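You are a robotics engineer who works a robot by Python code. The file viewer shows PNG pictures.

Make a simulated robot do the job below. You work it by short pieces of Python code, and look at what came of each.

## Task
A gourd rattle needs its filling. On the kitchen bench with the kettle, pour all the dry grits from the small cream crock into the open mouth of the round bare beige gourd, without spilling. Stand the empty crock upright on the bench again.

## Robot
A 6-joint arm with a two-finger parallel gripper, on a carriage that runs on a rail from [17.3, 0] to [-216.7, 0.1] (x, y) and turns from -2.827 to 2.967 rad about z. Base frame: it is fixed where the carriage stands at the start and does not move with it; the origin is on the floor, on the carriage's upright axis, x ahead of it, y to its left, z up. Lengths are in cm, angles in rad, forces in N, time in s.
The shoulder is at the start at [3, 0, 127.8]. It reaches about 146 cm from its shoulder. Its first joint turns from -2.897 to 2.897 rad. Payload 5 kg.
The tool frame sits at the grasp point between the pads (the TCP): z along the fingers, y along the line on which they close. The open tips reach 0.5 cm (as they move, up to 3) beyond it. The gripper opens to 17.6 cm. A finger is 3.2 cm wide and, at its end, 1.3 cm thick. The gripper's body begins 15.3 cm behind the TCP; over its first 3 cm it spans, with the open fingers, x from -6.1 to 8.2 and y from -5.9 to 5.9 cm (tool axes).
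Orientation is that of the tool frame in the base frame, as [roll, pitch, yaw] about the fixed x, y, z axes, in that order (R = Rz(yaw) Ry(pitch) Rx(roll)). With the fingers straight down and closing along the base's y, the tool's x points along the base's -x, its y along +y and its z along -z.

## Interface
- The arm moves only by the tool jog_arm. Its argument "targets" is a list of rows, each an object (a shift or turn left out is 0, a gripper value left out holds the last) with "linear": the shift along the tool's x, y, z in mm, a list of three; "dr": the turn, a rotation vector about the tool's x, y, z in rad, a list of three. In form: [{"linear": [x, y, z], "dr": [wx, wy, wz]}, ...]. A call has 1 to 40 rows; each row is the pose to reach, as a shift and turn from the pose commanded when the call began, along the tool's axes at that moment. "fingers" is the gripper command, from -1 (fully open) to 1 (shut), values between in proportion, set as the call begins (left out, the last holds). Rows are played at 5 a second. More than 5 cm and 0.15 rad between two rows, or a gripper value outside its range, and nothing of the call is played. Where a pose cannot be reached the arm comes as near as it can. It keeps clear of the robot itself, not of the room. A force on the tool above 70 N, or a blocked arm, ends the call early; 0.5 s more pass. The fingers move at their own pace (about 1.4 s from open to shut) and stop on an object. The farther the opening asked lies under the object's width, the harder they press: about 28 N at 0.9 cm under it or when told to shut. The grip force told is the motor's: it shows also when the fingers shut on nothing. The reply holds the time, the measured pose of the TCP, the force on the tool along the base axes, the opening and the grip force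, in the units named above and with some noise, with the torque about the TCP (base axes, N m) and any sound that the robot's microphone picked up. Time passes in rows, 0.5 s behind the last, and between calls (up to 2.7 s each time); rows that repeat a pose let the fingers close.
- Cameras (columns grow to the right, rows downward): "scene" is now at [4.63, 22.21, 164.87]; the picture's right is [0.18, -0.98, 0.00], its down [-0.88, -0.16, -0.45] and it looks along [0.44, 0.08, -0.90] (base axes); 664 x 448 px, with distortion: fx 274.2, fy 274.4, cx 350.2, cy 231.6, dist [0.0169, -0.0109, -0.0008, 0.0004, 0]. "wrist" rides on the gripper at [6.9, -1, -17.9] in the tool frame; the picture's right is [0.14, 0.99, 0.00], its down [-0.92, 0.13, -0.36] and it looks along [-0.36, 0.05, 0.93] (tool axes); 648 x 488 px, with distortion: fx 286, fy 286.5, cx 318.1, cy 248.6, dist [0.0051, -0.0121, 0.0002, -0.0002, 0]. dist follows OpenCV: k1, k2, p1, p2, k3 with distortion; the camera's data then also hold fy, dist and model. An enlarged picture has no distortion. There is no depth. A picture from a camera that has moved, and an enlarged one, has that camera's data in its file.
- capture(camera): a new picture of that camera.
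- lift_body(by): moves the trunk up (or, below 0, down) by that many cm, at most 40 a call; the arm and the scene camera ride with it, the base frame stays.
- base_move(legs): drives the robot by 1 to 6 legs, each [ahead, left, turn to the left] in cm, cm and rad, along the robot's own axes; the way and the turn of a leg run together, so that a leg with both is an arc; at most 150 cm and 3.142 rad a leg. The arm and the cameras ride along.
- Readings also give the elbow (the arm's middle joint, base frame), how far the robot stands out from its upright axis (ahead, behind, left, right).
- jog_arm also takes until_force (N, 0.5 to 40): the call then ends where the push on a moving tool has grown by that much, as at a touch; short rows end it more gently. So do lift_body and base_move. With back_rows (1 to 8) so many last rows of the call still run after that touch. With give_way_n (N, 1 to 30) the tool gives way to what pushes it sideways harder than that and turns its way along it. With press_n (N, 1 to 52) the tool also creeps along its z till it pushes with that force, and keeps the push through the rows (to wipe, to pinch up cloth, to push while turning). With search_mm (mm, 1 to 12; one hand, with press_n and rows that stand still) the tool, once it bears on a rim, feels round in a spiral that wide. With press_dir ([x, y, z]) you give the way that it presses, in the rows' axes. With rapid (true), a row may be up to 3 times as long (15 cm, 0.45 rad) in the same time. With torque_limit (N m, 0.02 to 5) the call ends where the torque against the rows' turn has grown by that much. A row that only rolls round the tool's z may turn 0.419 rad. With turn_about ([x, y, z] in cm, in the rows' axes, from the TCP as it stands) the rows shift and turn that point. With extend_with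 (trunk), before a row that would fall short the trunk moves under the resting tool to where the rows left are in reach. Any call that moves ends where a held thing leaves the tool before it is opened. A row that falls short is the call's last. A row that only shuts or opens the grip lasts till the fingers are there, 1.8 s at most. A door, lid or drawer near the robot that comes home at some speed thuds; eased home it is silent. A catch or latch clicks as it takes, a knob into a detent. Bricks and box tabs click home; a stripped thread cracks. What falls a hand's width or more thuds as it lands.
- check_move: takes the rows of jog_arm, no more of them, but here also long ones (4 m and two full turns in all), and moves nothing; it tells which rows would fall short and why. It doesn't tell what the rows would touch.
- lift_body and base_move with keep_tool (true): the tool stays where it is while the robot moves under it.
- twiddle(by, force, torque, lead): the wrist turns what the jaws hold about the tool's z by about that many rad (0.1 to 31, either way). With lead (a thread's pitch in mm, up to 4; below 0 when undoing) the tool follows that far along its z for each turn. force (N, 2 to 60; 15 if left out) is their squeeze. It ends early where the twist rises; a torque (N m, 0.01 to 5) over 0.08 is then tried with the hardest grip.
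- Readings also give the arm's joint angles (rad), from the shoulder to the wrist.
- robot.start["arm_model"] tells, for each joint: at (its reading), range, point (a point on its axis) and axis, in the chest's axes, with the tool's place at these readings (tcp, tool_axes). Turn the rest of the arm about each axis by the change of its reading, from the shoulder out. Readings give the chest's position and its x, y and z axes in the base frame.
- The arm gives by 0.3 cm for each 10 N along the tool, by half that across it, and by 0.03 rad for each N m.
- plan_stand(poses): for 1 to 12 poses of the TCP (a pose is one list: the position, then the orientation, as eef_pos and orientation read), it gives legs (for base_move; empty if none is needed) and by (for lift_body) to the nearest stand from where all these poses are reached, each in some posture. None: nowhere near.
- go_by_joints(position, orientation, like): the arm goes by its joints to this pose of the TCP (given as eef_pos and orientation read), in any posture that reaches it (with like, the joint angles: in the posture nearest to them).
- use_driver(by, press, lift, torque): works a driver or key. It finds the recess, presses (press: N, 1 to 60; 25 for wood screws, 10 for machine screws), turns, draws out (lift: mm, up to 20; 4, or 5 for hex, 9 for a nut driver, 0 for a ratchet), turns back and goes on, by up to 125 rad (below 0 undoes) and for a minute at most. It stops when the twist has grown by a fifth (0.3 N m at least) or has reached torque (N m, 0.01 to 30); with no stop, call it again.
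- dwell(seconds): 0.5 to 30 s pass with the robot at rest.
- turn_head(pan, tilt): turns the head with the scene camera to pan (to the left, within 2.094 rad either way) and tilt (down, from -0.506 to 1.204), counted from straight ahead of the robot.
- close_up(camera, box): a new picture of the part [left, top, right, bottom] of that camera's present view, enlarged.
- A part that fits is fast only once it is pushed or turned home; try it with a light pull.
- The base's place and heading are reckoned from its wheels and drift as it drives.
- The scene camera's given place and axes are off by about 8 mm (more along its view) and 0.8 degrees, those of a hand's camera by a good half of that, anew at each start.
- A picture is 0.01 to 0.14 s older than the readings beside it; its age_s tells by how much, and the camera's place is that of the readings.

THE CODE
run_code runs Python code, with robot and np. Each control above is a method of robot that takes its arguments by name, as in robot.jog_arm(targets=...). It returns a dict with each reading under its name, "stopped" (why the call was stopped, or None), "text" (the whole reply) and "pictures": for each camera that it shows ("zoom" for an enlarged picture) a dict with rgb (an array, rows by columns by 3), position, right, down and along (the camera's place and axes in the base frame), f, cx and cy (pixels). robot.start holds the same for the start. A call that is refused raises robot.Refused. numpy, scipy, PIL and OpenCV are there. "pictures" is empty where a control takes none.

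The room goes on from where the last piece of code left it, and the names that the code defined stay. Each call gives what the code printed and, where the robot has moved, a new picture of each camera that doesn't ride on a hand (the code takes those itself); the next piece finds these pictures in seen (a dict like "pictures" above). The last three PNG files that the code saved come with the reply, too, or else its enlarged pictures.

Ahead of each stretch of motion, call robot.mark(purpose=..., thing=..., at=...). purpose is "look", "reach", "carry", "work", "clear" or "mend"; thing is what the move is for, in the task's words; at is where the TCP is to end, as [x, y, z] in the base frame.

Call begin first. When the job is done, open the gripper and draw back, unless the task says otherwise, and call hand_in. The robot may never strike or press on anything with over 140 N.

Request:
begin()

```text
The code runs in /workdir/runs/start0.
time_s: 0.0
eef_pos: [55.95, -38.42, 129.98]
orientation: [3.141, 0.0, 3.142]
ft_force: [-0.5, -0.6, 0.2]
moment: [0.0, -0.02, 0.0]
width: 17.61
grasp_force: 0.0
joint angles: [0.627, 0.326, 0.0, 1.887, 0.0, 0.929, -0.627]
elbow: [23.39, -14.87, 187.83]
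trunk travel left (down, up): [-24.5, 10.5]
robot x, y, heading: [0.08, -0.23, 0.002]
stands out: [63.1, 239.7, 36.3, 50.4]
chest position: [-0.05, -0.03, 127.75]
chest axes: [[1.0, 0.0, 0.0], [0.0, 1.0, 0.0], [0.0, 0.0, 1.0]]
head pan, tilt: [0.18, 1.108]
at 0 s; pictures: scene
```

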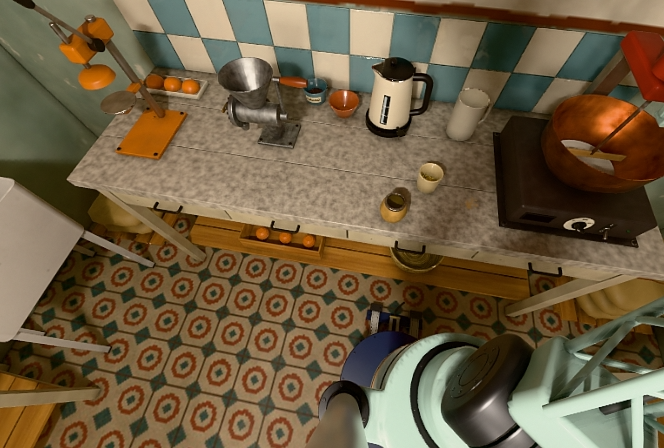

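```python
print(robot.start.keys())
for k,v in robot.start.items():
    if k!='pictures': print(k, v)
p=robot.start['pictures']['scene']
print({k:v for k,v in p.items() if k!='rgb'})
r=robot.close_up(camera='scene', box=[360,140,480,240])
z=r['pictures']['zoom']; print({k:v for k,v in z.items() if k!='rgb'}, z['rgb'].shape)
r2=robot.capture(camera='wrist')
from PIL import Image
Image.fromarray(z['rgb']).save('z1.png')
Image.fromarray(r2['pictures']['wrist']['rgb']).save('w1.png')
print({k:v for k,v in r2['pictures']['wrist'].items() if k!='rgb'})
```

```text
dict_keys(['stopped', 'text', 'time_s', 'eef_pos', 'orientation', 'ft_force', 'moment', 'width', 'grasp_force', 'joint angles', 'elbow', 'trunk travel left (down, up)', 'robot x, y, heading', 'stands out', 'chest position', 'chest axes', 'head pan, tilt', 'pictures', 'arm_model'])
stopped None
text time_s: 0.0
eef_pos: [55.95, -38.42, 129.98]
orientation: [3.141, 0.0, 3.142]
ft_force: [-0.5, -0.6, 0.2]
moment: [0.0, -0.02, 0.0]
width: 17.61
grasp_force: 0.0
joint angles: [0.627, 0.326, 0.0, 1.887, 0.0, 0.929, -0.627]
elbow: [23.39, -14.87, 187.83]
trunk travel left (down, up): [-24.5, 10.5]
robot x, y, heading: [0.08, -0.23, 0.002]
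stands out: [63.1, 239.7, 36.3, 50.4]
chest position: [-0.05, -0.03, 127.75]
chest axes: [[1.0, 0.0, 0.0], [0.0, 1.0, 0.0], [0.0, 0.0, 1.0]]
head pan, tilt: [0.18, 1.108]
time_s 0.0
eef_pos [55.95, -38.42, 129.98]
orientation [3.141, 0.0, 3.142]
ft_force [-0.5, -0.6, 0.2]
moment [0.0, -0.02, 0.0]
width 17.61
grasp_force 0.0
joint angles [0.627, 0.326, 0.0, 1.887, 0.0, 0.929, -0.627]
elbow [23.39, -14.87, 187.83]
trunk travel left (down, up) [-24.5, 10.5]
robot x, y, heading [0.08, -0.23, 0.002]
stands out [63.1, 239.7, 36.3, 50.4]
chest position [-0.05, -0.03, 127.75]
chest axes [[1.0, 0.0, 0.0], [0.0, 1.0, 0.0], [0.0, 0.0, 1.0]]
head pan, tilt [0.18, 1.108]
arm_model {'at': [0.62727, 0.32655, 0.0, 1.886, -0.00017, 0.92904, -0.62727], 'range': [[-2.86234, 2.86234], [-1.46608, 2.05949], [0.0, 0.0], [0.03491, 2.56563], [-2.86234, 2.86234], [-2.00713, 2.00713], [-3.00197, 3.00197]], 'point': [[3.0, 0.0, -17.8], [3.0, 0.0, 0.0], [8.06, -3.67, 18.46], [23.32, -14.73, 60.08], [35.26, -23.39, 54.68], [56.01, -38.43, 35.53], [56.01, -38.43, 28.53]], 'axis': [[0.0, 0.0, -1.0], [0.587, 0.8096, 0.0], [0.0, 0.0, 0.0], [0.587, 0.8096, 0.0], [0.6485, -0.4702, -0.5986], [0.587, 0.8096, -0.0001], [0.0, -0.0001, -1.0]], 'slides': [False, False, False, False, False, False, False], 'tcp': [56.01, -38.44, 2.23], 'tool_axes': [[-1.0, 0.0, 0.0], [0.0, 1.0, -0.0001], [0.0, -0.0001, -1.0]]}
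{'position': array([  4.63,  22.21, 164.87]), 'right': array([ 0.1788, -0.9839,  0.    ]), 'down': array([-0.8807, -0.1601, -0.4458]), 'along': array([ 0.4386,  0.0797, -0.8951]), 'f': 274.2, 'cx': 350.2, 'cy': 231.6, 'fy': 274.4, 'dist': array([ 0.0169, -0.0109, -0.0008,  0.0004,  0.    ]), 'model': 'radial', 'age_s': 0.03}
{'position': array([  4.63,  22.21, 164.87]), 'right': array([ 0.1788, -0.9839,  0.    ]), 'down': array([-0.8807, -0.1601, -0.4458]), 'along': array([ 0.4386,  0.0797, -0.8951]), 'f': 1229.0, 'cx': 20.2, 'cy': 409.2, 'age_s': 0.03} (447, 664, 3)
{'position': array([ 49.19, -39.3 , 147.92]), 'right': array([-0.1389,  0.9903,  0.0011]), 'down': array([0.9229, 0.129 , 0.3629]), 'along': array([ 0.3593,  0.0514, -0.9318]), 'f': 286.0, 'cx': 318.1, 'cy': 248.6, 'fy': 286.5, 'dist': array([ 0.0051, -0.0121,  0.0002, -0.0002,  0.    ]), 'model': 'radial', 'age_s': 0.039}
at 0 s; pictures: z1.png, w1.png
```

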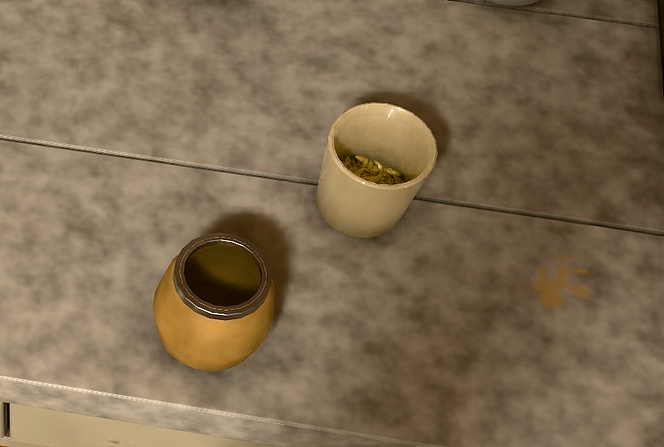

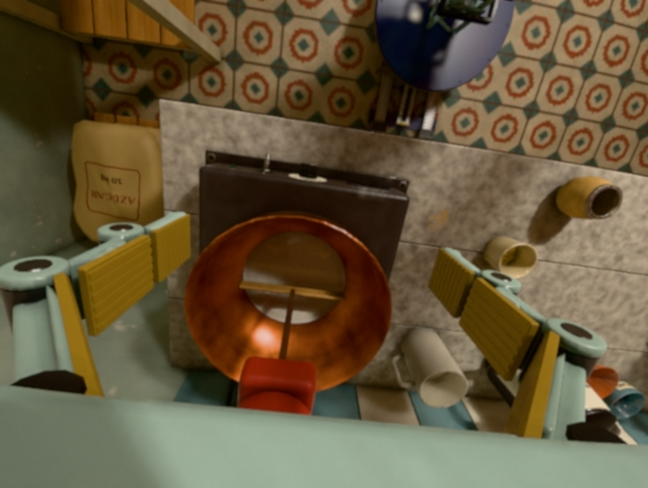

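```python
import cv2, pickle
def info(p): return {k:v for k,v in p.items() if k!='rgb'}
def cu(cam, box, name):
    z=robot.close_up(camera=cam, box=box)['pictures']['zoom']
    Image.fromarray(z['rgb']).save(name); print(name, info(z), z['rgb'].shape); return z
zs=cu('scene',[360,150,470,230],'zs.png')
zw=cu('wrist',[470,160,640,290],'zw.png')
zw2=cu('wrist',[530,160,640,243],'zw2.png')
```

```text
zs.png {'position': array([  4.63,  22.21, 164.87]), 'right': array([ 0.1788, -0.9839,  0.    ]), 'down': array([-0.8807, -0.1601, -0.4458]), 'along': array([ 0.4386,  0.0797, -0.8951]), 'f': 1535.5, 'cx': -29.9, 'cy': 455.5, 'age_s': 0.03} (447, 664, 3)
zw.png {'position': array([ 49.19, -39.3 , 147.92]), 'right': array([-0.1389,  0.9903,  0.0011]), 'down': array([0.9229, 0.129 , 0.3629]), 'along': array([ 0.3593,  0.0514, -0.9318]), 'f': 1053.7, 'cx': -559.6, 'cy': 332.6, 'age_s': 0.039} (488, 648, 3)
zw2.png {'position': array([ 49.19, -39.3 , 147.92]), 'right': array([-0.1389,  0.9903,  0.0011]), 'down': array([0.9229, 0.129 , 0.3629]), 'along': array([ 0.3593,  0.0514, -0.9318]), 'f': 1603.2, 'cx': -1189.4, 'cy': 512.1, 'age_s': 0.039} (488, 648, 3)
at 0 s; pictures: zs.png, zw.png, zw2.png
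```

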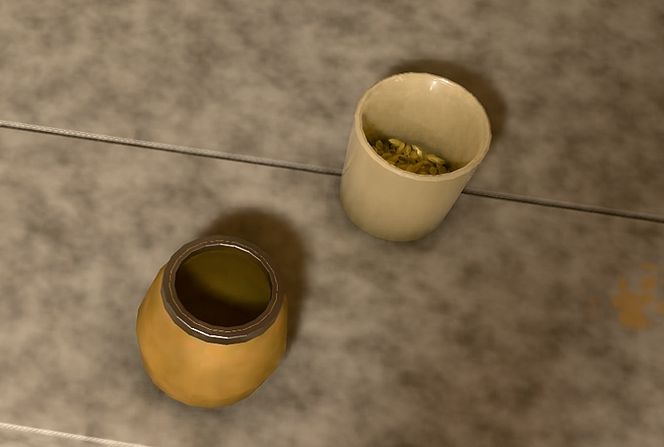

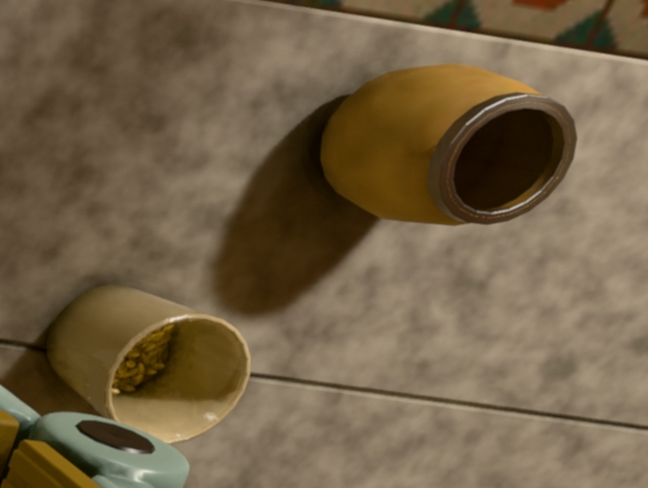

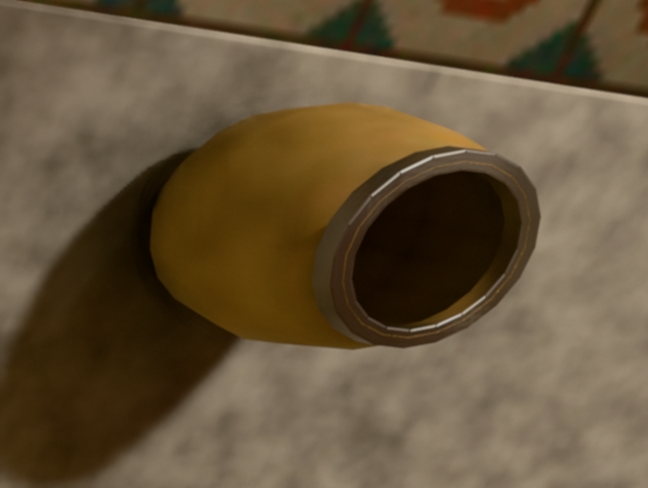

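```python
from scipy.optimize import least_squares
def ray(p,u,v):
    if 'dist' in p:
        K=np.array([[p['f'],0,p['cx']],[0,p['fy'],p['cy']],[0,0,1]])
        x,y=cv2.undistortPoints(np.array([[[u,v]]],float),K,np.array(p['dist'])).ravel()
    else: x,y=(u-p['cx'])/p['f'],(v-p['cy'])/p['f']
    d=p['right']*x+p['down']*y+p['along']; return d/np.linalg.norm(d)
def proj(p,X):
    X=np.atleast_2d(X)-p['position']
    c=np.stack([X@p['right'],X@p['down'],X@p['along']],1)
    if 'dist' in p:
        K=np.array([[p['f'],0,p['cx']],[0,p['fy'],p['cy']],[0,0,1]])
        return cv2.projectPoints(c,np.zeros(3),np.zeros(3),K,np.array(p['dist']))[0][:,0]
    return np.stack([c[:,0]/c[:,2]*p['f']+p['cx'],c[:,1]/c[:,2]*p['f']+p['cy']],1)
def onz(p,u,v,z):
    d=ray(p,u,v); return p['position']+d*(z-p['position'][2])/d[2]
def tri(obs):
    A=np.zeros((3,3));b=np.zeros(3)
    for p,u,v in obs:
        d=ray(p,u,v);M=np.eye(3)-np.outer(d,d);A+=M;b+=M@p['position']
    X=np.linalg.solve(A,b)
    return X,[np.linalg.norm(np.cross(X-p['position'],ray(p,u,v))) for p,u,v in obs]
print(tri([(zs,223,288),(zw,507,158)]))
print(tri([(zs,423,126),(zw,179,378)]))
def fitc(obs,x0):
    def res(x):
        o=[]
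        for p,pts in obs:
            for u,v in pts:
                P=onz(p,u,v,x[2]);o.append(np.hypot(*(P[:2]-x[:2]))-x[3])
        return o
    s=least_squares(res,x0);return s.x,np.round(s.fun,2)
print(fitc([(zs,[(175,285),(272,290),(223,246),(223,327),(190,256),(258,259),(188,314),(258,316)]),(zw2,[(353,280),(520,215),(470,171),(390,327),(380,215),(490,280),(430,180),(440,320)])],[40,5,100,2.5]))
print(fitc([(zs,[(355,118),(492,135),(415,72),(430,181),(375,85),(470,91),(378,162),(475,167)]),(zw,[(107,395),(251,365),(195,313),(175,443),(135,339),(230,410)])],[50,-5,100,3.5]))
a=cu('scene',[200,40,400,170],'a.png')
b=cu('scene',[340,40,540,260],'b.png')
c=cu('scene',[20,20,240,220],'c.png')
```

```text
(array([52.49170092, 16.89245449, 93.66495623]), [np.float64(0.3730788556829836), np.float64(0.3730788556829875)])
(array([67.22334477,  6.25544681, 91.95312262]), [np.float64(0.44486573587664946), np.float64(0.44486573587663464)])
(array([ 27.41829368, -13.9783733 , 154.85759965,  38.90810176]), array([ 0.36, -0.35, -0.11,  0.12,  0.16, -0.34,  0.34, -0.17, -0.34,
        0.35,  0.17, -0.21, -0.2 ,  0.21,  0.01, -0.  ]))
(array([  9.88268969, -22.95092778, 156.46936661,  43.34854917]), array([ 0.46, -0.46,  0.1 , -0.08,  0.36, -0.28,  0.27, -0.37, -0.53,
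        0.47,  0.44, -0.42, -0.05,  0.1 ]))
a.png {'position': array([  4.63,  22.21, 164.87]), 'right': array([ 0.1788, -0.9839,  0.    ]), 'down': array([-0.8807, -0.1601, -0.4458]), 'along': array([ 0.4386,  0.0797, -0.8951]), 'f': 913.7, 'cx': 498.3, 'cy': 642.0, 'age_s': 0.03} (447, 664, 3)
b.png {'position': array([  4.63,  22.21, 164.87]), 'right': array([ 0.1788, -0.9839,  0.    ]), 'down': array([-0.8807, -0.1601, -0.4458]), 'along': array([ 0.4386,  0.0797, -0.8951]), 'f': 560.9, 'cx': 149.5, 'cy': 388.7, 'age_s': 0.03} (447, 664, 3)
c.png {'position': array([  4.63,  22.21, 164.87]), 'right': array([ 0.1788, -0.9839,  0.    ]), 'down': array([-0.8807, -0.1601, -0.4458]), 'along': array([ 0.4386,  0.0797, -0.8951]), 'f': 605.5, 'cx': 795.1, 'cy': 471.6, 'age_s': 0.03} (447, 664, 3)
at 0 s; pictures: a.png, b.png, c.png
```

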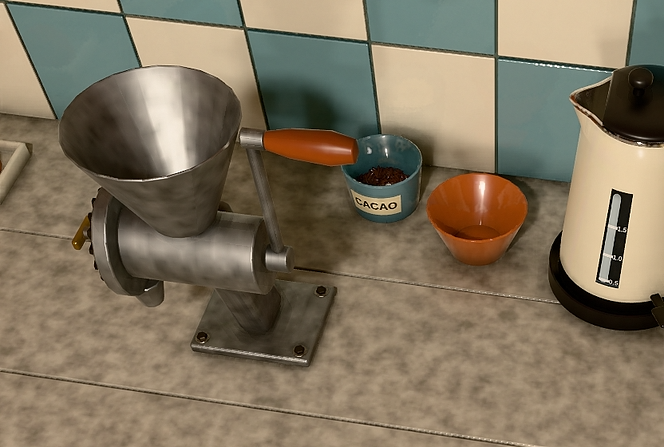

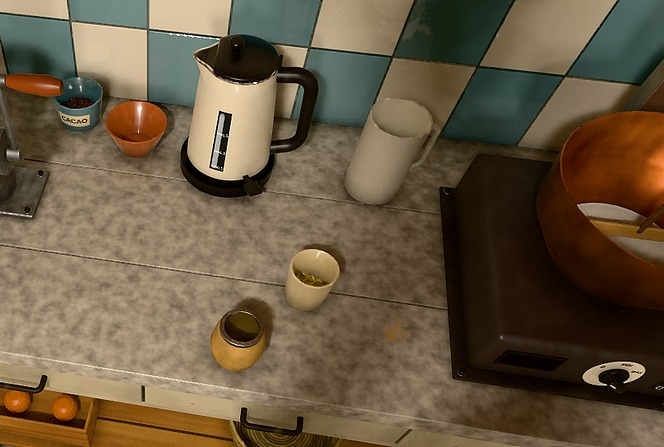

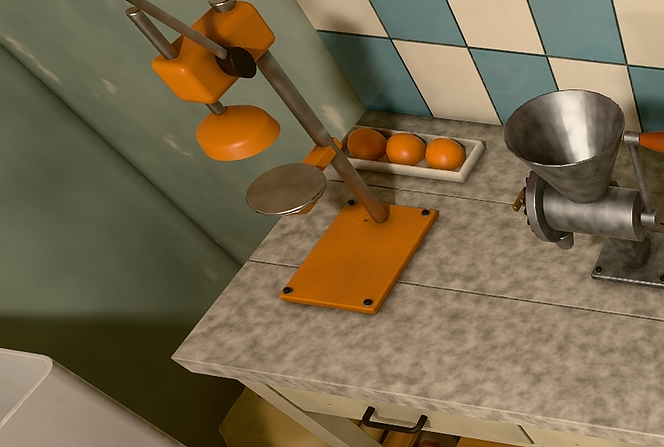

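```python
gin=[(zs,[(175,285),(272,290),(223,246),(223,327),(190,256),(258,259),(188,314),(258,316)]),(zw2,[(353,280),(520,215),(470,171),(390,327),(380,215),(490,280),(430,180),(440,320)])]
cr=[(zs,[(355,118),(492,135),(415,72),(430,181),(375,85),(470,91),(378,162),(475,167)]),(zw,[(107,395),(251,365),(195,313),(175,443),(135,339),(230,410)])]
print(fitc(gin,[52.5,16.9,93.7,2.5]))
print(fitc(cr,[67.2,6.3,92,3.5]))
sc=robot.start['pictures']['scene']; w0=r2['pictures']['wrist']
# stain
zst=cu('wrist',[400,170,500,245],'a.png')
zst2=cu('scene',[440,170,520,224],'b.png')
zc=cu('scene',[400,155,460,200],'c.png')
```

```text
(array([52.52600683, 16.99012159, 93.83707635,  2.65806998]), array([-0.14,  0.22, -0.47,  0.42, -0.5 , -0.11,  0.29,  0.38,  0.05,
        0.03, -0.35,  0.45, -0.34,  0.13, -0.47,  0.42]))
(array([67.01530498,  6.34087881, 92.14232999,  4.0580029 ]), array([-0.16,  0.16, -0.49,  0.45, -0.53, -0.2 ,  0.23,  0.37,  0.15,
       -0.06, -0.62,  0.8 , -0.46,  0.36]))
a.png {'position': array([ 49.19, -39.3 , 147.92]), 'right': array([-0.1389,  0.9903,  0.0011]), 'down': array([0.9229, 0.129 , 0.3629]), 'along': array([ 0.3593,  0.0514, -0.9318]), 'f': 1849.5, 'cx': -529.4, 'cy': 509.2, 'age_s': 0.039} (488, 648, 3)
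b.png {'position': array([  4.63,  22.21, 164.87]), 'right': array([ 0.1788, -0.9839,  0.    ]), 'down': array([-0.8807, -0.1601, -0.4458]), 'along': array([ 0.4386,  0.0797, -0.8951]), 'f': 2272.4, 'cx': -738.8, 'cy': 508.5, 'age_s': 0.03} (447, 664, 3)
c.png {'position': array([  4.63,  22.21, 164.87]), 'right': array([ 0.1788, -0.9839,  0.    ]), 'down': array([-0.8807, -0.1601, -0.4458]), 'along': array([ 0.4386,  0.0797, -0.8951]), 'f': 2727.7, 'cx': -459.5, 'cy': 759.4, 'age_s': 0.03} (447, 664, 3)
at 0 s; pictures: a.png, b.png, c.png
```

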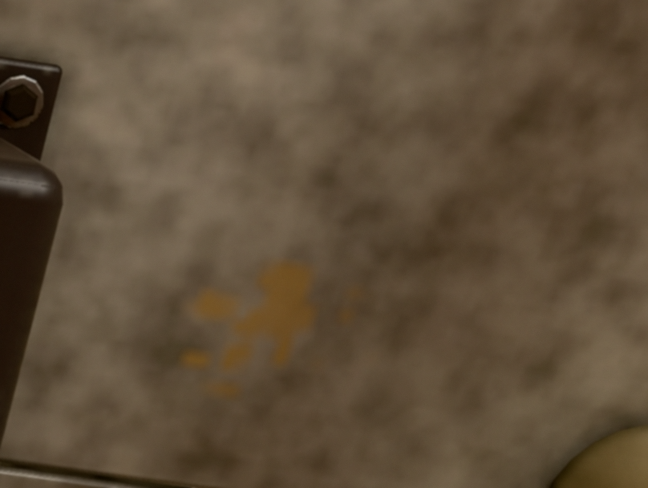

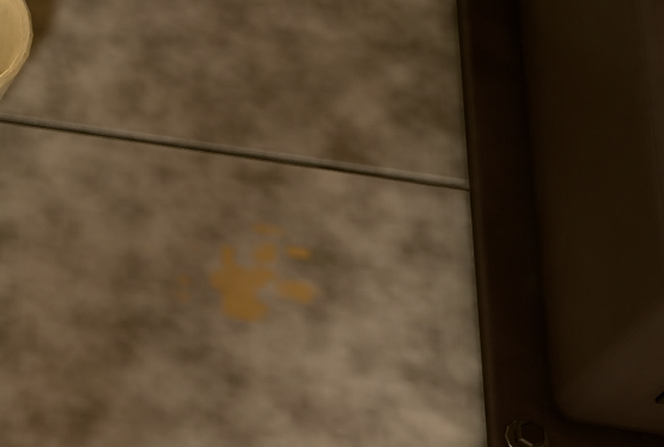

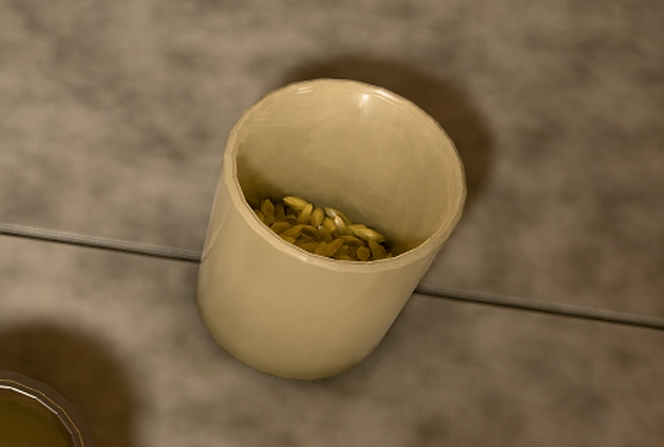

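```python
print(tri([(zst,213,305),(zst2,297,291)]))
print(tri([(zst,194,359),(zst2,298,252)]))
print(tri([(zst,222,390),(zst2,266,231)]))
print(tri([(zst,20,101),(zst2,526,440)]))
def fit1(p,pts,z):
    P=np.array([onz(p,u,v,z) for u,v in pts])
    s=least_squares(lambda x: np.hypot(P[:,0]-x[0],P[:,1]-x[1])-x[2],[*P[:,:2].mean(0),3]);return np.round(s.x,2),np.round(s.fun,2)
for z in (91,92,93):
    print('crock rim scene',z,fit1(zc,[(224,165),(466,195),(330,79),(350,272),(262,98),(420,108),(262,240),(430,250)],z))
    print('crock rim wrist',z,fit1(zw,cr[1][1],z))
for z in (82,83,84):
    print('crock foot scene',z,fit1(zc,[(198,300),(215,342),(250,368),(300,379),(345,370),(375,345)],z))
    print('crock foot wrist',z,fit1(zw,[(47,348),(53,322),(75,298),(105,286),(55,372)],z))
for z in (93,94):
    print('gourd in scene',z,fit1(zs,gin[0][1],z))
    print('gourd in wrist',z,fit1(zw2,gin[1][1],z))
for nm,uv in dict(edge1=(200,205),edge2=(480,250),stoveFL=(499,226),stoveBL=(493,133),pitcher=(459,135),kettle=(388,130),wall=(350,92)).items():
    print(nm,onz(sc,*uv,82.7).round(1))
```

```text
(array([ 62.08580601, -11.07137447,  84.34916185]), [np.float64(0.3415202197614214), np.float64(0.3415202197614138)])
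(array([ 64.10192732, -11.17203922,  84.30862082]), [np.float64(0.3549015762854916), np.float64(0.35490157628546)])
(array([65.04084134, -9.87016272, 84.2620023 ]), [np.float64(0.41975631332420754), np.float64(0.4197563133242252)])
(array([ 56.09714702, -19.69715278,  84.90143091]), [np.float64(0.25542096064490283), np.float64(0.2554209606449117)])
crock rim scene 91 (array([67.5 ,  5.97,  4.08]), array([-0.04,  0.02,  0.02,  0.01, -0.03,  0.03,  0.07, -0.07]))
crock rim wrist 91 (array([68.08,  7.42,  4.15]), array([-0.04, -0.02,  0.07,  0.09, -0.03, -0.07]))
crock rim scene 92 (array([66.64,  6.19,  4.03]), array([-0.04,  0.02,  0.02,  0.01, -0.03,  0.03,  0.07, -0.07]))
crock rim wrist 92 (array([67.75,  6.6 ,  4.08]), array([-0.04, -0.02,  0.07,  0.09, -0.03, -0.07]))
crock rim scene 93 (array([65.79,  6.41,  3.97]), array([-0.04,  0.01,  0.02,  0.01, -0.03,  0.03,  0.07, -0.07]))
crock rim wrist 93 (array([67.42,  5.78,  4.01]), array([-0.04, -0.02,  0.07,  0.09, -0.03, -0.07]))
crock foot scene 82 (array([68.8 ,  5.65,  3.43]), array([-0.03,  0.04,  0.01, -0.03, -0.01,  0.02]))
crock foot wrist 82 (array([68.74,  8.47,  3.66]), array([-0.04,  0.02,  0.01, -0.01,  0.02]))
crock foot scene 83 (array([68.02,  5.85,  3.39]), array([-0.03,  0.03,  0.01, -0.03, -0.01,  0.02]))
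crock foot wrist 83 (array([68.44,  7.75,  3.61]), array([-0.03,  0.02,  0.01, -0.01,  0.02]))
crock foot scene 84 (array([67.25,  6.05,  3.35]), array([-0.02,  0.03,  0.01, -0.03, -0.01,  0.02]))
crock foot wrist 84 (array([68.14,  7.02,  3.55]), array([-0.03,  0.02,  0.01, -0.01,  0.02]))
gourd in scene 93 (array([52.66, 16.7 ,  2.67]), array([-0.  ,  0.01, -0.01, -0.02, -0.05,  0.06,  0.08, -0.06]))
gourd in wrist 93 (array([52.97, 18.04,  2.68]), array([-0.01,  0.09,  0.05,  0.09, -0.05, -0.15, -0.04,  0.01]))
gourd in scene 94 (array([51.99, 16.78,  2.64]), array([-0.  ,  0.01, -0.01, -0.02, -0.05,  0.06,  0.07, -0.05]))
gourd in wrist 94 (array([52.9 , 17.  ,  2.63]), array([-0.01,  0.09,  0.05,  0.09, -0.05, -0.15, -0.04,  0.01]))
edge1 [45.7 83.2 82.7]
edge2 [ 45.8 -12.9  82.7]
stoveFL [ 55.9 -19.4  82.7]
stoveBL [ 99.  -19.4  82.7]
pitcher [95.5 -5.9 82.7]
kettle [93.3 22.6 82.7]
wall [113.2  42.   82.7]
at 0 s; pictures: none, as the robot has not moved
```

```python
from scipy.spatial.transform import Rotation as Rot, Slerp
am=robot.start['arm_model']
Q0=np.array(am['at']);PT=np.array(am['point']);AX=np.array(am['axis']);RG=np.array(am['range'])
chest=np.array(robot.start['chest position'])
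def fk(q,full=False):
    R=np.eye(3);t=np.zeros(3);pts=[]
    for i in range(7):
        pts.append(R@PT[i]+t+chest)
        if i==2: continue
        Ri=Rot.from_rotvec(AX[i]/np.linalg.norm(AX[i])*(q[i]-Q0[i])).as_matrix()
        t=t+R@(PT[i]-Ri@PT[i]);R=R@Ri
    P=R@np.array(am['tcp'])+t+chest;M=R@np.array(am['tool_axes']).T
    return (P,M,pts) if full else (P,M)
idx=[0,1,3,4,5,6]
def ik(P,M,q0):
    def res(x):
        q=np.zeros(7);q[idx]=x;p,m=fk(q)
        return np.r_[p-P,30*Rot.from_matrix(m@M.T).as_rotvec()]
    s=least_squares(res,np.array(q0)[idx]);q=np.zeros(7);q[idx]=s.x;return q,np.linalg.norm(s.fun)
def ori(az,pit):
    a,p=np.radians(az),np.radians(pit)
    h=np.array([np.cos(a),np.sin(a),0]);Z=np.array([0,0,1.])
    z=h*np.cos(p)-Z*np.sin(p);x=h*np.sin(p)+Z*np.cos(p)
    return np.stack([x,np.cross(z,x),z],1)
def Rof(o): return Rot.from_euler('xyz',o).as_matrix()
def Eof(M): return Rot.from_matrix(M).as_euler('xyz')
np.set_printoptions(precision=2,suppress=True,linewidth=160)
C=np.array([67.3,6.4,88.2]);G=np.array([52.7,16.9,93.9])
for azg,azp in [(35,70),(40,85),(45,100)]:
    print('----',azg,azp)
    q=Q0.copy()
    P0=np.array(robot.start['eef_pos'])
    pre=C-ori(azg,25)[:,2]*10
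    for s in np.linspace(0,1,7)[1:]:
        M=ori(180+(azg-180)*s,90-65*s**2);P=P0+(pre-P0)*s
        q,e=ik(P,M,q);print('in',round(s,2),q,round(e,2),fk(q,1)[2][5])
    q,e=ik(C,ori(azg,25),q);print('grasp',q,round(e,2),fk(q,1)[2][5],fk(q,1)[2][3])
    for th in (40,60,80,100,120,135):
        M=ori(azp,25+th);Mc=ori(azp,th) # crock frame: x=up axis, z=pour side
        P=G+[0,0,1]-Mc@np.array([3.9,0,4.05])
        q,e=ik(P,M,q);print(th,q,round(e,2),P,fk(q,1)[2][5],fk(q,1)[2][3])
# fill level
for z in (86,87,88): print(z,[np.hypot(*(onz(zc,u,v,z)[:2]-[66.6,6.2])).round(2) for u,v in [(262,203),(300,199),(345,215),(385,240)]])
# stove top corners
print(tri([(sc,509,207),(w0,409,196)]))
```

```text
---- 35 70
in 0.17 [ 0.53  0.36  0.    2.   -0.    0.82 -0.11] 0.0 [ 57.56 -32.24 157.  ]
in 0.33 [0.46 0.43 0.   2.05 0.07 0.78 0.33] 0.0 [ 60.05 -28.34 150.5 ]
in 0.5 [0.44 0.53 0.   2.09 0.31 0.74 0.57] 0.0 [ 60.72 -27.49 143.17]
in 0.67 [0.48 0.63 0.   2.2  0.81 0.67 0.47] 0.0 [ 56.71 -27.99 134.1 ]
in 0.83 [ 0.53  0.81  0.    2.41  1.66  0.79 -0.1 ] 0.0 [ 47.13 -25.67 122.17]
in 1.0 [ 0.46  1.23  0.    2.61  2.22  1.52 -0.6 ] 0.0 [ 35.16 -16.11 106.5 ]
grasp [ 0.27  1.25  0.    2.47  2.37  1.53 -0.43] 0.0 [ 42.58 -10.92 102.27] [ 63.72 -16.71 144.14]
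40 [ 0.04  0.76  0.    2.58  2.23  0.53 -0.39] 0.0 [50.78 11.63 94.52] [ 45.97  -1.6  124.7 ] [ 50.97  -1.77 171.69]
60 [-0.19  0.65  0.    2.48  2.05  0.08  0.06] 0.0 [50.85 11.82 96.46] [ 49.87   9.09 129.63] [ 45.16   8.18 176.64]
80 [-0.39  0.66  0.    2.32  2.6  -0.38 -0.31] 0.0 [51.15 12.63 98.21] [ 54.1   20.73 130.38] [ 43.29  16.34 176.17]
100 [-0.52  0.77  0.    2.14  2.61 -0.81 -0.21] 0.0 [51.63 13.95 99.57] [ 58.17  31.9  126.84] [ 44.72  24.13 171.47]
120 [-0.61  0.92  0.    1.94  2.61 -1.2  -0.17] 0.0 [ 52.24  15.63 100.36] [ 61.57  41.26 119.46] [ 47.46  31.33 163.45]
135 [-0.65  1.06  0.    1.8   2.61 -1.46 -0.15] 0.0 [ 52.74  17.   100.52] [ 63.44  46.4  111.91] [ 49.56  35.75 155.81]
---- 40 85
in 0.17 [ 0.53  0.36  0.    2.   -0.01  0.82 -0.12] 0.0 [ 57.65 -32.33 157.  ]
in 0.33 [0.46 0.44 0.   2.04 0.06 0.78 0.31] 0.0 [ 60.3  -28.46 150.5 ]
in 0.5 [0.44 0.53 0.   2.08 0.29 0.76 0.55] 0.0 [ 61.35 -27.68 143.17]
in 0.67 [0.48 0.64 0.   2.17 0.75 0.7  0.48] 0.0 [ 57.96 -28.49 134.1 ]
in 0.83 [ 0.53  0.81  0.    2.36  1.53  0.79 -0.04] 0.0 [ 49.04 -27.02 122.17]
in 1.0 [ 0.5   1.19  0.    2.55  2.11  1.41 -0.56] 0.0 [ 37.24 -18.83 106.5 ]
grasp [ 0.3   1.23  0.    2.43  2.26  1.45 -0.44] 0.0 [ 44.18 -13.   102.27] [ 62.75 -18.84 145.33]
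40 [ 0.06  0.76  0.    2.48  1.79  0.45 -0.21] 0.0 [52.21 11.31 94.52] [ 50.99  -2.71 124.7 ] [ 50.69  -2.69 171.95]
60 [-0.17  0.66  0.    2.44  1.33  0.09  0.51] 0.0 [52.23 11.52 96.46] [ 51.98   8.63 129.63] [ 45.53   7.49 176.43]
80 [-0.4   0.66  0.    2.34  2.41 -0.35 -0.37] 0.0 [52.3  12.37 98.21] [ 53.06  20.96 130.38] [ 42.93  16.72 176.34]
100 [-0.57  0.75  0.    2.2   2.4  -0.74 -0.22] 0.0 [52.43 13.77 99.57] [ 54.1   32.8  126.84] [ 42.98  25.67 172.21]
120 [-0.69  0.9   0.    2.04  2.43 -1.11 -0.16] 0.0 [ 52.58  15.55 100.36] [ 54.97  42.73 119.46] [ 44.37  34.03 164.68]
135 [-0.74  1.03  0.    1.92  2.44 -1.36 -0.13] 0.0 [ 52.71  17.01 100.52] [ 55.44  48.18 111.91] [ 45.69  39.23 157.27]
---- 45 100
in 0.17 [ 0.53  0.36  0.    1.99 -0.01  0.82 -0.14] 0.0 [ 57.75 -32.41 157.  ]
in 0.33 [0.46 0.44 0.   2.04 0.06 0.79 0.28] 0.0 [ 60.56 -28.57 150.5 ]
in 0.5 [0.44 0.54 0.   2.06 0.27 0.77 0.52] 0.0 [ 61.99 -27.82 143.17]
in 0.67 [0.47 0.65 0.   2.14 0.7  0.73 0.48] 0.0 [ 59.25 -28.9  134.1 ]
in 0.83 [0.53 0.81 0.   2.31 1.41 0.79 0.03] 0.0 [ 51.04 -28.22 122.17]
in 1.0 [ 0.53  1.16  0.    2.49  2.01  1.31 -0.51] 0.0 [ 39.56 -21.35 106.5 ]
grasp [ 0.33  1.21  0.    2.39  2.16  1.37 -0.42] 0.0 [ 45.96 -14.95 102.27] [ 61.89 -20.46 146.42]
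40 [0.05 0.76 0.   2.37 1.32 0.44 0.03] 0.0 [53.67 11.38 94.52] [ 56.12  -2.48 124.7 ] [ 50.97  -2.24 171.67]
60 [-0.17  0.66  0.    2.4   0.81  0.12  0.76] 0.0 [53.64 11.58 96.46] [ 54.15   8.72 129.63] [ 45.89   7.31 176.14]
80 [-0.4   0.66  0.    2.36  2.18 -0.31 -0.4 ] 0.0 [53.49 12.43 98.21] [ 52.    20.91 130.38] [ 42.62  16.92 176.52]
100 [-0.61  0.73  0.    2.28  2.15 -0.67 -0.18] 0.0 [53.24 13.81 99.57] [ 49.93  32.62 126.84] [ 41.43  26.72 172.95]
120 [-0.75  0.88  0.    2.16  2.2  -1.02 -0.1 ] 0.0 [ 52.93  15.57 100.36] [ 48.2   42.43 119.46] [ 41.48  36.13 165.8 ]
135 [-0.82  1.01  0.    2.06  2.24 -1.27 -0.06] 0.0 [ 52.68  17.   100.52] [ 47.25  47.82 111.91] [ 41.93  42.08 158.51]
86 [np.float64(3.63), np.float64(3.73), np.float64(3.61), np.float64(3.8)]
87 [np.float64(3.0), np.float64(2.92), np.float64(2.76), np.float64(3.13)]
88 [np.float64(2.5), np.float64(2.14), np.float64(1.93), np.float64(2.57)]
(array([ 58.08, -19.19,  90.33]), [np.float64(0.5626632621148046), np.float64(0.5626632621148158)])
at 0 s; pictures: none, as the robot has not moved
```

```python
chest0=chest.copy()
for bx,bz in [(-20,0),(-30,0),(-35,0),(0,-24)]:
  chest=chest0+[bx,0,bz]
  for azg,azp in [(40,75),(45,90)]:
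    print('----',bx,bz,azg,azp)
    q=Q0.copy()
    P0=np.array(robot.start['eef_pos'])+[bx,0,bz]
    pre=C-ori(azg,25)[:,2]*10
    L=[]
    for s in np.linspace(0,1,13)[1:]:
        M=ori(180+(azg-180)*s,90-65*s**1.5);P=P0+(pre-P0)*s
        q,e=ik(P,M,q);L.append(q)
    L=np.array(L);print('in j5',L[:,4],'\n   j6',L[:,5],'\n   j7',L[:,6])
    q,e=ik(C,ori(azg,25),q);print('grasp',q,round(e,2),fk(q,1)[2][5],fk(q,1)[2][3])
    for th in (20,40,60,80,100,120,135):
        M=ori(azp,25+th);Mc=ori(azp,th)
        P=G+[0,0,1]-Mc@np.array([3.9,0,4.05])
        q,e=ik(P,M,q);print(th,q,round(e,2))
chest=chest0.copy()
```

```text
---- -20 0 40 75
in j5 [-0.01 -0.01  0.03  0.1   0.2   0.34  0.52  0.75  1.04  1.41  1.81  2.16] 
   j6 [0.9  0.9  0.93 0.96 0.98 0.98 0.96 0.91 0.87 0.88 0.98 1.21] 
   j7 [-0.35 -0.09  0.13  0.32  0.46  0.56  0.62  0.6   0.5   0.3   0.05 -0.13]
grasp [ 0.21  1.16  0.    2.05  2.26  1.18 -0.06] 0.0 [ 44.18 -13.   102.27] [ 42.99 -12.74 149.51]
20 [0.17 0.94 0.   2.12 1.58 0.78 0.12] 0.0
40 [0.03 0.8  0.   2.11 1.32 0.44 0.53] 0.0
60 [-0.13  0.75  0.    2.04  0.25  0.33  1.73] 0.0
80 [-0.29  0.78  0.    1.9  -0.38  0.63  2.45] 0.0
100 [-0.41  0.89  0.    1.73 -0.56  1.01  2.66] 0.0
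120 [-0.5   1.04  0.    1.54 -0.65  1.39  2.74] 0.0
135 [-0.55  1.17  0.    1.39 -0.71  1.66  2.75] 0.0
---- -20 0 45 90
in j5 [-0.01 -0.01  0.02  0.09  0.19  0.33  0.49  0.7   0.97  1.31  1.68  2.03] 
   j6 [0.9  0.91 0.93 0.97 0.99 1.   0.98 0.95 0.91 0.9  0.98 1.17] 
   j7 [-0.36 -0.11  0.11  0.29  0.44  0.54  0.6   0.6   0.52  0.35  0.12 -0.08]
grasp [ 0.23  1.16  0.    2.    2.13  1.15 -0.02] 0.0 [ 45.96 -14.95 102.27] [ 42.7  -14.17 149.41]
20 [0.17 0.96 0.   1.95 1.2  0.85 0.3 ] 0.0
40 [0.04 0.83 0.   2.   0.96 0.54 0.64] 0.0
60 [-0.12  0.77  0.    1.99  0.23  0.39  1.48] 0.0
80 [-0.29  0.78  0.    1.92 -0.48  0.57  2.28] 0.0
100 [-0.44  0.86  0.    1.82 -0.73  0.9   2.6 ] 0.0
120 [-0.55  0.99  0.    1.69 -0.83  1.24  2.73] 0.0
135 [-0.61  1.12  0.    1.58 -0.89  1.5   2.77] 0.0
---- -30 0 40 75
in j5 [-0.01 -0.01  0.03  0.1   0.2   0.34  0.51  0.72  0.99  1.34  1.75  2.14] 
   j6 [0.91 0.92 0.96 1.   1.03 1.04 1.02 0.97 0.92 0.89 0.94 1.1 ] 
   j7 [-0.35 -0.08  0.15  0.34  0.49  0.61  0.68  0.7   0.64  0.47  0.25  0.05]
grasp [0.18 1.18 0.   1.83 2.21 1.05 0.12] 0.0 [ 44.18 -13.   102.27] [ 33.73 -11.09 148.32]
20 [0.15 0.98 0.   1.9  1.42 0.79 0.38] 0.0
40 [0.03 0.87 0.   1.88 1.01 0.51 0.88] 0.0
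60 [-0.11  0.83  0.    1.8   0.17  0.49  1.8 ] 0.0
80 [-0.25  0.87  0.    1.65 -0.33  0.78  2.34] 0.0
100 [-0.37  0.98  0.    1.47 -0.53  1.14  2.54] 0.0
120 [-0.45  1.14  0.    1.26 -0.67  1.51  2.6 ] 0.0
135 [-0.49  1.28  0.    1.08 -0.78  1.78  2.59] 0.0
---- -30 0 45 90
in j5 [-0.01 -0.01  0.02  0.09  0.19  0.32  0.48  0.68  0.93  1.25  1.62  2.  ] 
   j6 [0.91 0.92 0.96 1.   1.04 1.06 1.05 1.01 0.96 0.93 0.96 1.09] 
   j7 [-0.35 -0.1   0.13  0.31  0.46  0.58  0.66  0.69  0.65  0.52  0.32  0.11]
grasp [0.2  1.19 0.   1.78 2.08 1.04 0.17] 0.0 [ 45.96 -14.95 102.27] [ 33.64 -12.42 147.82]
20 [0.15 1.03 0.   1.71 1.08 0.92 0.52] 0.0
40 [0.03 0.91 0.   1.75 0.77 0.65 0.87] 0.0
60 [-0.11  0.85  0.    1.74  0.17  0.55  1.54] 0.0
80 [-0.26  0.86  0.    1.68 -0.4   0.71  2.14] 0.0
100 [-0.39  0.94  0.    1.58 -0.68  1.    2.45] 0.0
120 [-0.49  1.07  0.    1.44 -0.84  1.33  2.58] 0.0
135 [-0.54  1.19  0.    1.32 -0.93  1.58  2.62] 0.0
---- -35 0 40 75
in j5 [-0.01 -0.01  0.03  0.1   0.2   0.34  0.5   0.71  0.97  1.31  1.71  2.11] 
   j6 [0.91 0.93 0.97 1.02 1.05 1.07 1.05 1.01 0.94 0.9  0.93 1.05] 
   j7 [-0.34 -0.08  0.15  0.35  0.5   0.63  0.72  0.75  0.7   0.56  0.35  0.14]
grasp [0.17 1.2  0.   1.71 2.17 0.99 0.21] 0.0 [ 44.19 -13.   102.27] [ 29.26 -10.46 147.04]
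20 [0.14 1.01 0.   1.77 1.34 0.81 0.5 ] 0.0
40 [0.03 0.91 0.   1.75 0.89 0.56 1.02] 0.0
60 [-0.11  0.88  0.    1.66  0.15  0.57  1.81] 0.0
80 [-0.24  0.92  0.    1.52 -0.31  0.85  2.29] 0.0
100 [-0.35  1.04  0.    1.32 -0.53  1.22  2.48] 0.0
120 [-0.43  1.2   0.    1.09 -0.68  1.59  2.52] 0.0
135 [-0.47  1.35  0.    0.88 -0.82  1.86  2.48] 0.0
---- -35 0 45 90
in j5 [-0.01 -0.01  0.03  0.09  0.19  0.32  0.48  0.67  0.91  1.21  1.58  1.97] 
   j6 [0.91 0.93 0.97 1.02 1.07 1.09 1.08 1.05 0.99 0.95 0.95 1.04] 
   j7 [-0.35 -0.09  0.13  0.32  0.48  0.6   0.69  0.74  0.71  0.6   0.42  0.21]
grasp [0.19 1.21 0.   1.66 2.04 1.   0.27] 0.0 [ 45.96 -14.95 102.27] [ 29.24 -11.74 146.35]
20 [0.14 1.07 0.   1.57 1.03 0.96 0.62] 0.0
40 [0.03 0.95 0.   1.62 0.7  0.72 0.97] 0.0
60 [-0.1   0.9   0.    1.61  0.15  0.63  1.55] 0.0
80 [-0.24  0.91  0.    1.55 -0.36  0.78  2.09] 0.0
100 [-0.37  0.99  0.    1.44 -0.66  1.06  2.37] 0.0
120 [-0.47  1.12  0.    1.3  -0.84  1.38  2.5 ] 0.0
135 [-0.52  1.25  0.    1.17 -0.96  1.62  2.53] 0.0
---- 0 -24 40 75
in j5 [-0.01 -0.01  0.02  0.08  0.18  0.3   0.46  0.65  0.9   1.21  1.6   2.  ] 
   j6 [0.93 0.96 1.   1.05 1.08 1.09 1.07 1.02 0.97 0.94 0.99 1.19] 
   j7 [-0.37 -0.12  0.1   0.29  0.44  0.56  0.63  0.64  0.58  0.41  0.15 -0.15]
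grasp [ 0.3   0.72  0.    2.58  2.19  1.23 -0.15] 0.0 [ 44.18 -13.   102.27] [ 47.22 -13.95 149.42]
20 [0.25 0.41 0.   2.53 1.39 0.8  0.27] 0.0
40 [0.05 0.26 0.   2.45 0.94 0.54 0.94] 0.0
60 [-0.18  0.22  0.    2.33  0.15  0.56  1.89] 0.0
80 [-0.39  0.28  0.    2.2  -0.28  0.84  2.43] 0.0
100 [-0.54  0.42  0.    2.06 -0.45  1.16  2.66] 0.0
120 [-0.64  0.59  0.    1.94 -0.54  1.47  2.78] 0.0
135 [-0.68  0.72  0.    1.87 -0.59  1.68  2.83] 0.0
---- 0 -24 45 90
in j5 [-0.01 -0.01  0.02  0.08  0.17  0.29  0.43  0.62  0.84  1.13  1.49  1.86] 
   j6 [0.93 0.96 1.   1.05 1.09 1.1  1.09 1.06 1.01 0.97 1.   1.16] 
   j7 [-0.37 -0.13  0.08  0.27  0.41  0.53  0.6   0.63  0.58  0.44  0.2  -0.09]
grasp [ 0.33  0.72  0.    2.53  2.07  1.19 -0.11] 0.0 [ 45.96 -14.95 102.27] [ 46.7  -15.2  149.52]
20 [0.23 0.46 0.   2.38 1.09 0.89 0.37] 0.0
40 [0.06 0.31 0.   2.35 0.76 0.66 0.86] 0.0
60 [-0.17  0.24  0.    2.29  0.15  0.6   1.62] 0.0
80 [-0.4   0.27  0.    2.22 -0.34  0.79  2.23] 0.0
100 [-0.58  0.38  0.    2.13 -0.58  1.07  2.55] 0.0
120 [-0.71  0.54  0.    2.05 -0.69  1.36  2.72] 0.0
135 [-0.77  0.67  0.    2.   -0.74  1.56  2.81] 0.0
at 0 s; pictures: none, as the robot has not moved
```

```python
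robot.mark(purpose='reach',thing='small cream crock',at=[28,-38.4,130])
r=robot.base_move(legs=[[-28,0,0]])
print(r['text'])
views=[]
def snap(name=None):
    c=robot.capture(camera='wrist');p=c['pictures']['wrist']
    if name: Image.fromarray(p['rgb']).save(name)
    return p
w1=snap('w1.png');print(info(w1))
print(tri([(sc,607,142),(w0,288,303)]))
```

```text
time_s: 2.1
eef_pos: [28.57, -38.65, 130.11]
orientation: [-3.141, 0.001, 3.139]
ft_force: [0.2, -0.1, -0.1]
moment: [0.04, -0.02, -0.01]
width: 17.61
grasp_force: 0.0
joint angles: [0.628, 0.326, 0.0, 1.887, 0.0, 0.929, -0.628]
elbow: [-4.21, -14.93, 188.05]
trunk travel left (down, up): [-24.5, 10.5]
robot x, y, heading: [-27.74, 0.07, -0.003]
stands out: [67.7, 212.4, 36.3, 50.4]
chest position: [-27.31, 0.01, 127.79]
chest axes: [[1.0, -0.004, 0.0], [0.004, 1.0, 0.0], [0.0, 0.0, 1.0]]
head pan, tilt: [0.18, 1.108]
{'position': array([ 21.52, -39.65, 147.99]), 'right': array([-0.13,  0.99,  0.  ]), 'down': array([0.92, 0.12, 0.36]), 'along': array([ 0.36,  0.05, -0.93]), 'f': 286.0, 'cx': 318.1, 'cy': 248.6, 'fy': 286.5, 'dist': array([ 0.01, -0.01,  0.  , -0.  ,  0.  ]), 'model': 'radial', 'age_s': 0.027}
(array([ 76.59, -40.83, 104.42]), [np.float64(0.25999379657474203), np.float64(0.2599937965747466)])
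at 2 s; pictures: scene, w1.png
```

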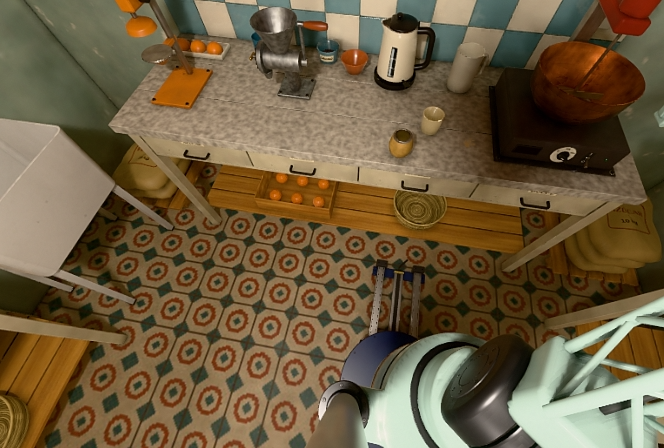

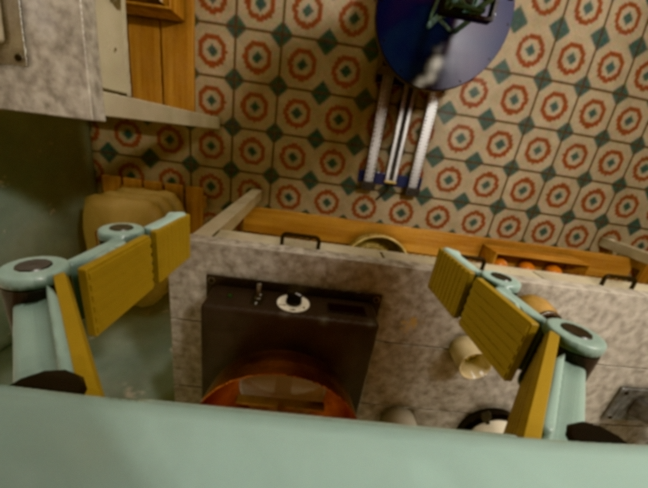

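```python
chest=np.array(r['chest position'])
cmdP=np.array(r['eef_pos']);cmdM=Rof(r['orientation'])
def rows_of(path,P0=None,M0=None):
    P0=cmdP if P0 is None else P0; M0=cmdM if M0 is None else M0
    return [dict(linear=(10*M0.T@(P-P0)).tolist(),dr=Rot.from_matrix(M0.T@M).as_rotvec().tolist()) for P,M in path]
def steps(path):
    pp=[(cmdP,cmdM)]+list(path)
    return max(np.linalg.norm(a[0]-b[0]) for a,b in zip(pp,pp[1:])),max(Rot.from_matrix(a[1].T@b[1]).magnitude() for a,b in zip(pp,pp[1:]))
def go(path,**kw):
    global cmdP,cmdM,last
    last=robot.jog_arm(targets=rows_of(path),**kw)
    if last['stopped']:
        cmdP=np.array(last['eef_pos']);cmdM=Rof(last['orientation'])
    else: cmdP,cmdM=path[-1][0].copy(),path[-1][1].copy()
    print(last['text'])
    print('err',np.array(last['eef_pos'])-cmdP,np.degrees(Rot.from_matrix(Rof(last['orientation'])@cmdM.T).as_rotvec()))
    return last
def fing(w): return 1-2*w/17.6
MG=ori(45,25);pre=C-MG[:,2]*10+[0,0,1.0]
Pst=cmdP.copy();Mst=cmdM.copy()
dM=Rot.from_matrix(Mst@ori(180,90).T).as_rotvec()
def reach(s):
    az=180+(45-180)*(1-(1-s)**1.35);M=Rot.from_rotvec(dM*(1-s)).as_matrix()@ori(az,90-65*s**1.5)
    c1=Pst+[10,16,-4];c2=pre-MG[:,2]*12+[0,0,8]
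    P=(1-s)**3*Pst+3*s*(1-s)**2*c1+3*s*s*(1-s)*c2+s**3*pre
    return P,M
def ease(n): 
    t=np.arange(1,n+1)/n; return 0.5*t+0.5*(3*t**2-2*t**3)
full=[reach(s) for s in np.linspace(0,1,31)[1:]]
print(robot.check_move(targets=rows_of(full))['text'])
q=np.array(r['joint angles'])
for P,M in full[2::3]:
    q,e=ik(P,M,q);print(P,q,fk(q,1)[2][5])
path=[reach(0.78*s) for s in ease(24)]
print(steps(path))
```

```text
every row is in reach
[ 31.7  -33.89 128.46] [ 0.54  0.35  0.    1.88 -0.01  0.94 -0.22] [ 32.81 -34.23 161.74]
[ 35.03 -29.23 126.01] [0.47 0.41 0.   1.84 0.02 0.98 0.14] [ 37.77 -31.15 159.15]
[ 38.51 -24.7  122.89] [0.42 0.49 0.   1.8  0.1  1.02 0.42] [ 42.32 -29.53 155.62]
[ 42.05 -20.35 119.23] [0.39 0.56 0.   1.77 0.23 1.03 0.64] [ 45.67 -29.04 151.18]
[ 45.6  -16.21 115.17] [0.39 0.64 0.   1.76 0.42 0.99 0.77] [ 47.37 -29.08 145.83]
[ 49.07 -12.32 110.83] [0.38 0.7  0.   1.79 0.65 0.92 0.81] [ 47.35 -28.99 139.61]
[ 52.41  -8.72 106.36] [0.38 0.77 0.   1.85 0.97 0.84 0.72] [ 45.9  -28.2  132.58]
[ 55.54  -5.44 101.88] [0.37 0.85 0.   1.92 1.37 0.82 0.5 ] [ 43.58 -26.44 124.79]
[58.39 -2.53 97.52] [0.35 0.96 0.   1.98 1.76 0.92 0.24] [ 41.13 -23.86 116.38]
[60.89 -0.01 93.43] [0.32 1.09 0.   1.99 2.   1.1  0.07] [ 39.56 -21.35 107.5 ]
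(np.float64(2.7487755076308678), 0.1179047236521902)
at 2 s; pictures: scene
```

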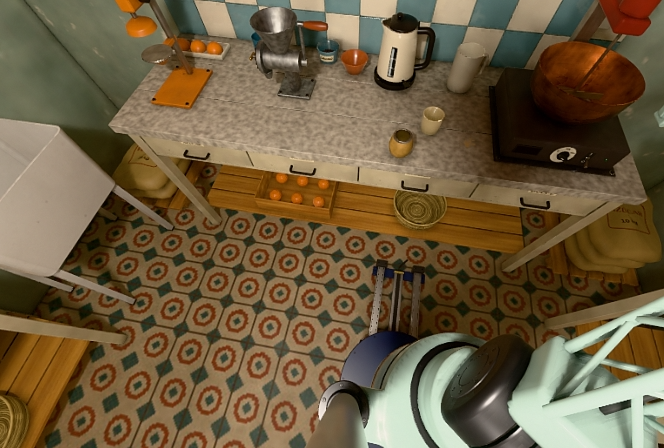

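```python
sc1=seen['scene']
zs1=cu('scene',[380,98,456,162],'zs1.png')
robot.mark(purpose='reach',thing='small cream crock',at=path[-1][0].tolist())
go(path,fingers=fing(12.0))
w2=snap('w2.png');r_w2=last
```

```text
zs1.png {'position': array([-22.67,  22.22, 164.87]), 'right': array([ 0.17, -0.98,  0.  ]), 'down': array([-0.88, -0.16, -0.45]), 'along': array([ 0.44,  0.08, -0.9 ]), 'f': 1926.2, 'cx': -142.1, 'cy': 933.3, 'age_s': 0.051} (447, 664, 3)
time_s: 7.5
eef_pos: [54.72, -6.01, 102.62]
orientation: [-3.141, -0.782, 1.096]
ft_force: [0.7, -0.2, 0.3]
moment: [0.02, 0.06, 0.03]
width: 12.03
grasp_force: 0.1
joint angles: [0.37, 0.836, 0.0, 1.909, 1.285, 0.819, 0.552]
elbow: [23.05, -18.7, 168.38]
joints allow a turn about the tool's z of: [2.443, -3.491]
trunk travel left (down, up): [-24.5, 10.5]
robot x, y, heading: [-27.46, 0.11, -0.005]
stands out: [90.1, 212.3, 36.3, 32.3]
chest position: [-27.36, -0.0, 127.79]
chest axes: [[1.0, -0.0041, -0.0002], [0.0041, 1.0, 0.0001], [0.0002, -0.0001, 1.0]]
head pan, tilt: [0.18, 1.108]
err [-0.21  0.06 -0.15] [0.04 0.02 0.37]
at 8 s; pictures: scene, zs1.png, w2.png
```

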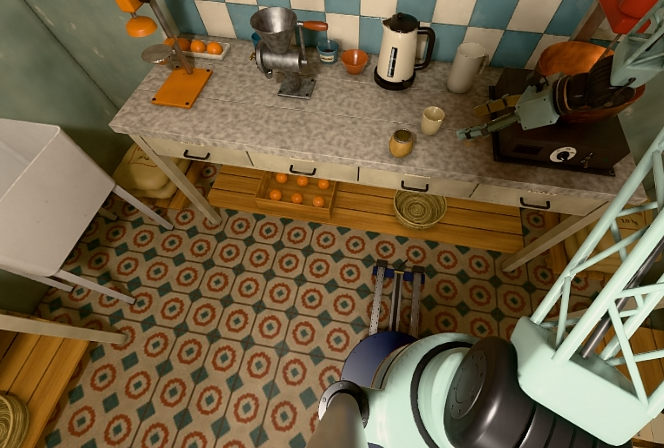

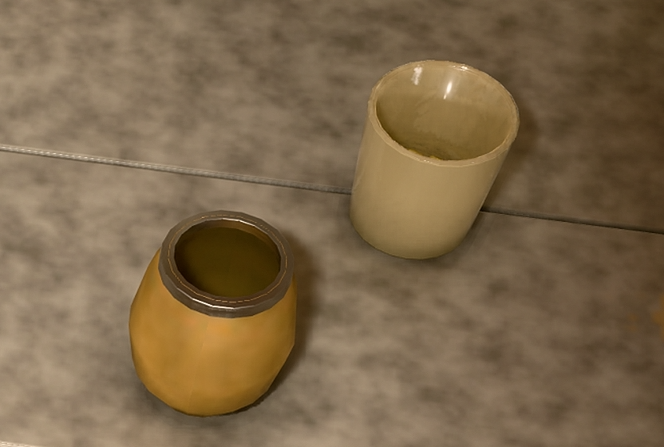

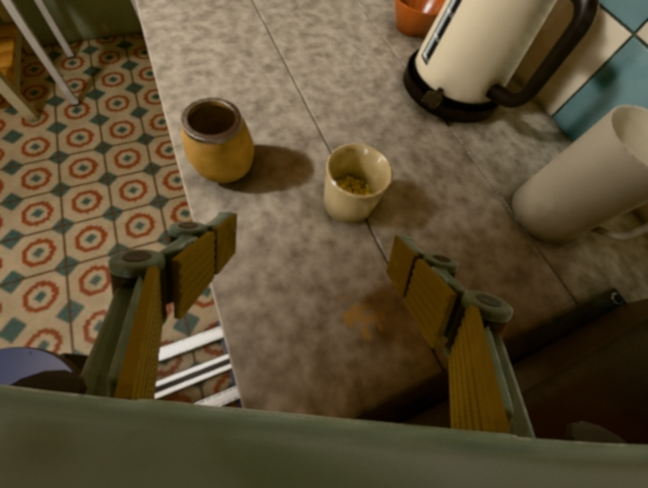

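```python
g2=cu('wrist',[155,88,283,188],'a.png')
c2=cu('wrist',[298,135,418,228],'b.png')
s2=cu('wrist',[300,270,420,360],'c.png')
print(info(w2))
```

```text
a.png {'position': array([ 50.31, -12.4 , 120.26]), 'right': array([ 0.92, -0.37,  0.1 ]), 'down': array([-0.3 , -0.87, -0.39]), 'along': array([ 0.23,  0.33, -0.91]), 'f': 1391.8, 'cx': 806.6, 'cy': 781.7, 'age_s': 0.032} (488, 648, 3)
b.png {'position': array([ 50.31, -12.4 , 120.26]), 'right': array([ 0.92, -0.37,  0.1 ]), 'down': array([-0.3 , -0.87, -0.39]), 'along': array([ 0.23,  0.33, -0.91]), 'f': 1501.1, 'cx': 114.6, 'cy': 595.3, 'age_s': 0.032} (488, 648, 3)
c.png {'position': array([ 50.31, -12.4 , 120.26]), 'right': array([ 0.92, -0.37,  0.1 ]), 'down': array([-0.3 , -0.87, -0.39]), 'along': array([ 0.23,  0.33, -0.91]), 'f': 1545.1, 'cx': 97.7, 'cy': -114.1, 'age_s': 0.032} (488, 648, 3)
{'position': array([ 50.31, -12.4 , 120.26]), 'right': array([ 0.92, -0.37,  0.1 ]), 'down': array([-0.3 , -0.87, -0.39]), 'along': array([ 0.23,  0.33, -0.91]), 'f': 286.0, 'cx': 318.1, 'cy': 248.6, 'fy': 286.5, 'dist': array([ 0.01, -0.01,  0.  , -0.  ,  0.  ]), 'model': 'radial', 'age_s': 0.032}
at 8 s; pictures: a.png, b.png, c.png
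```

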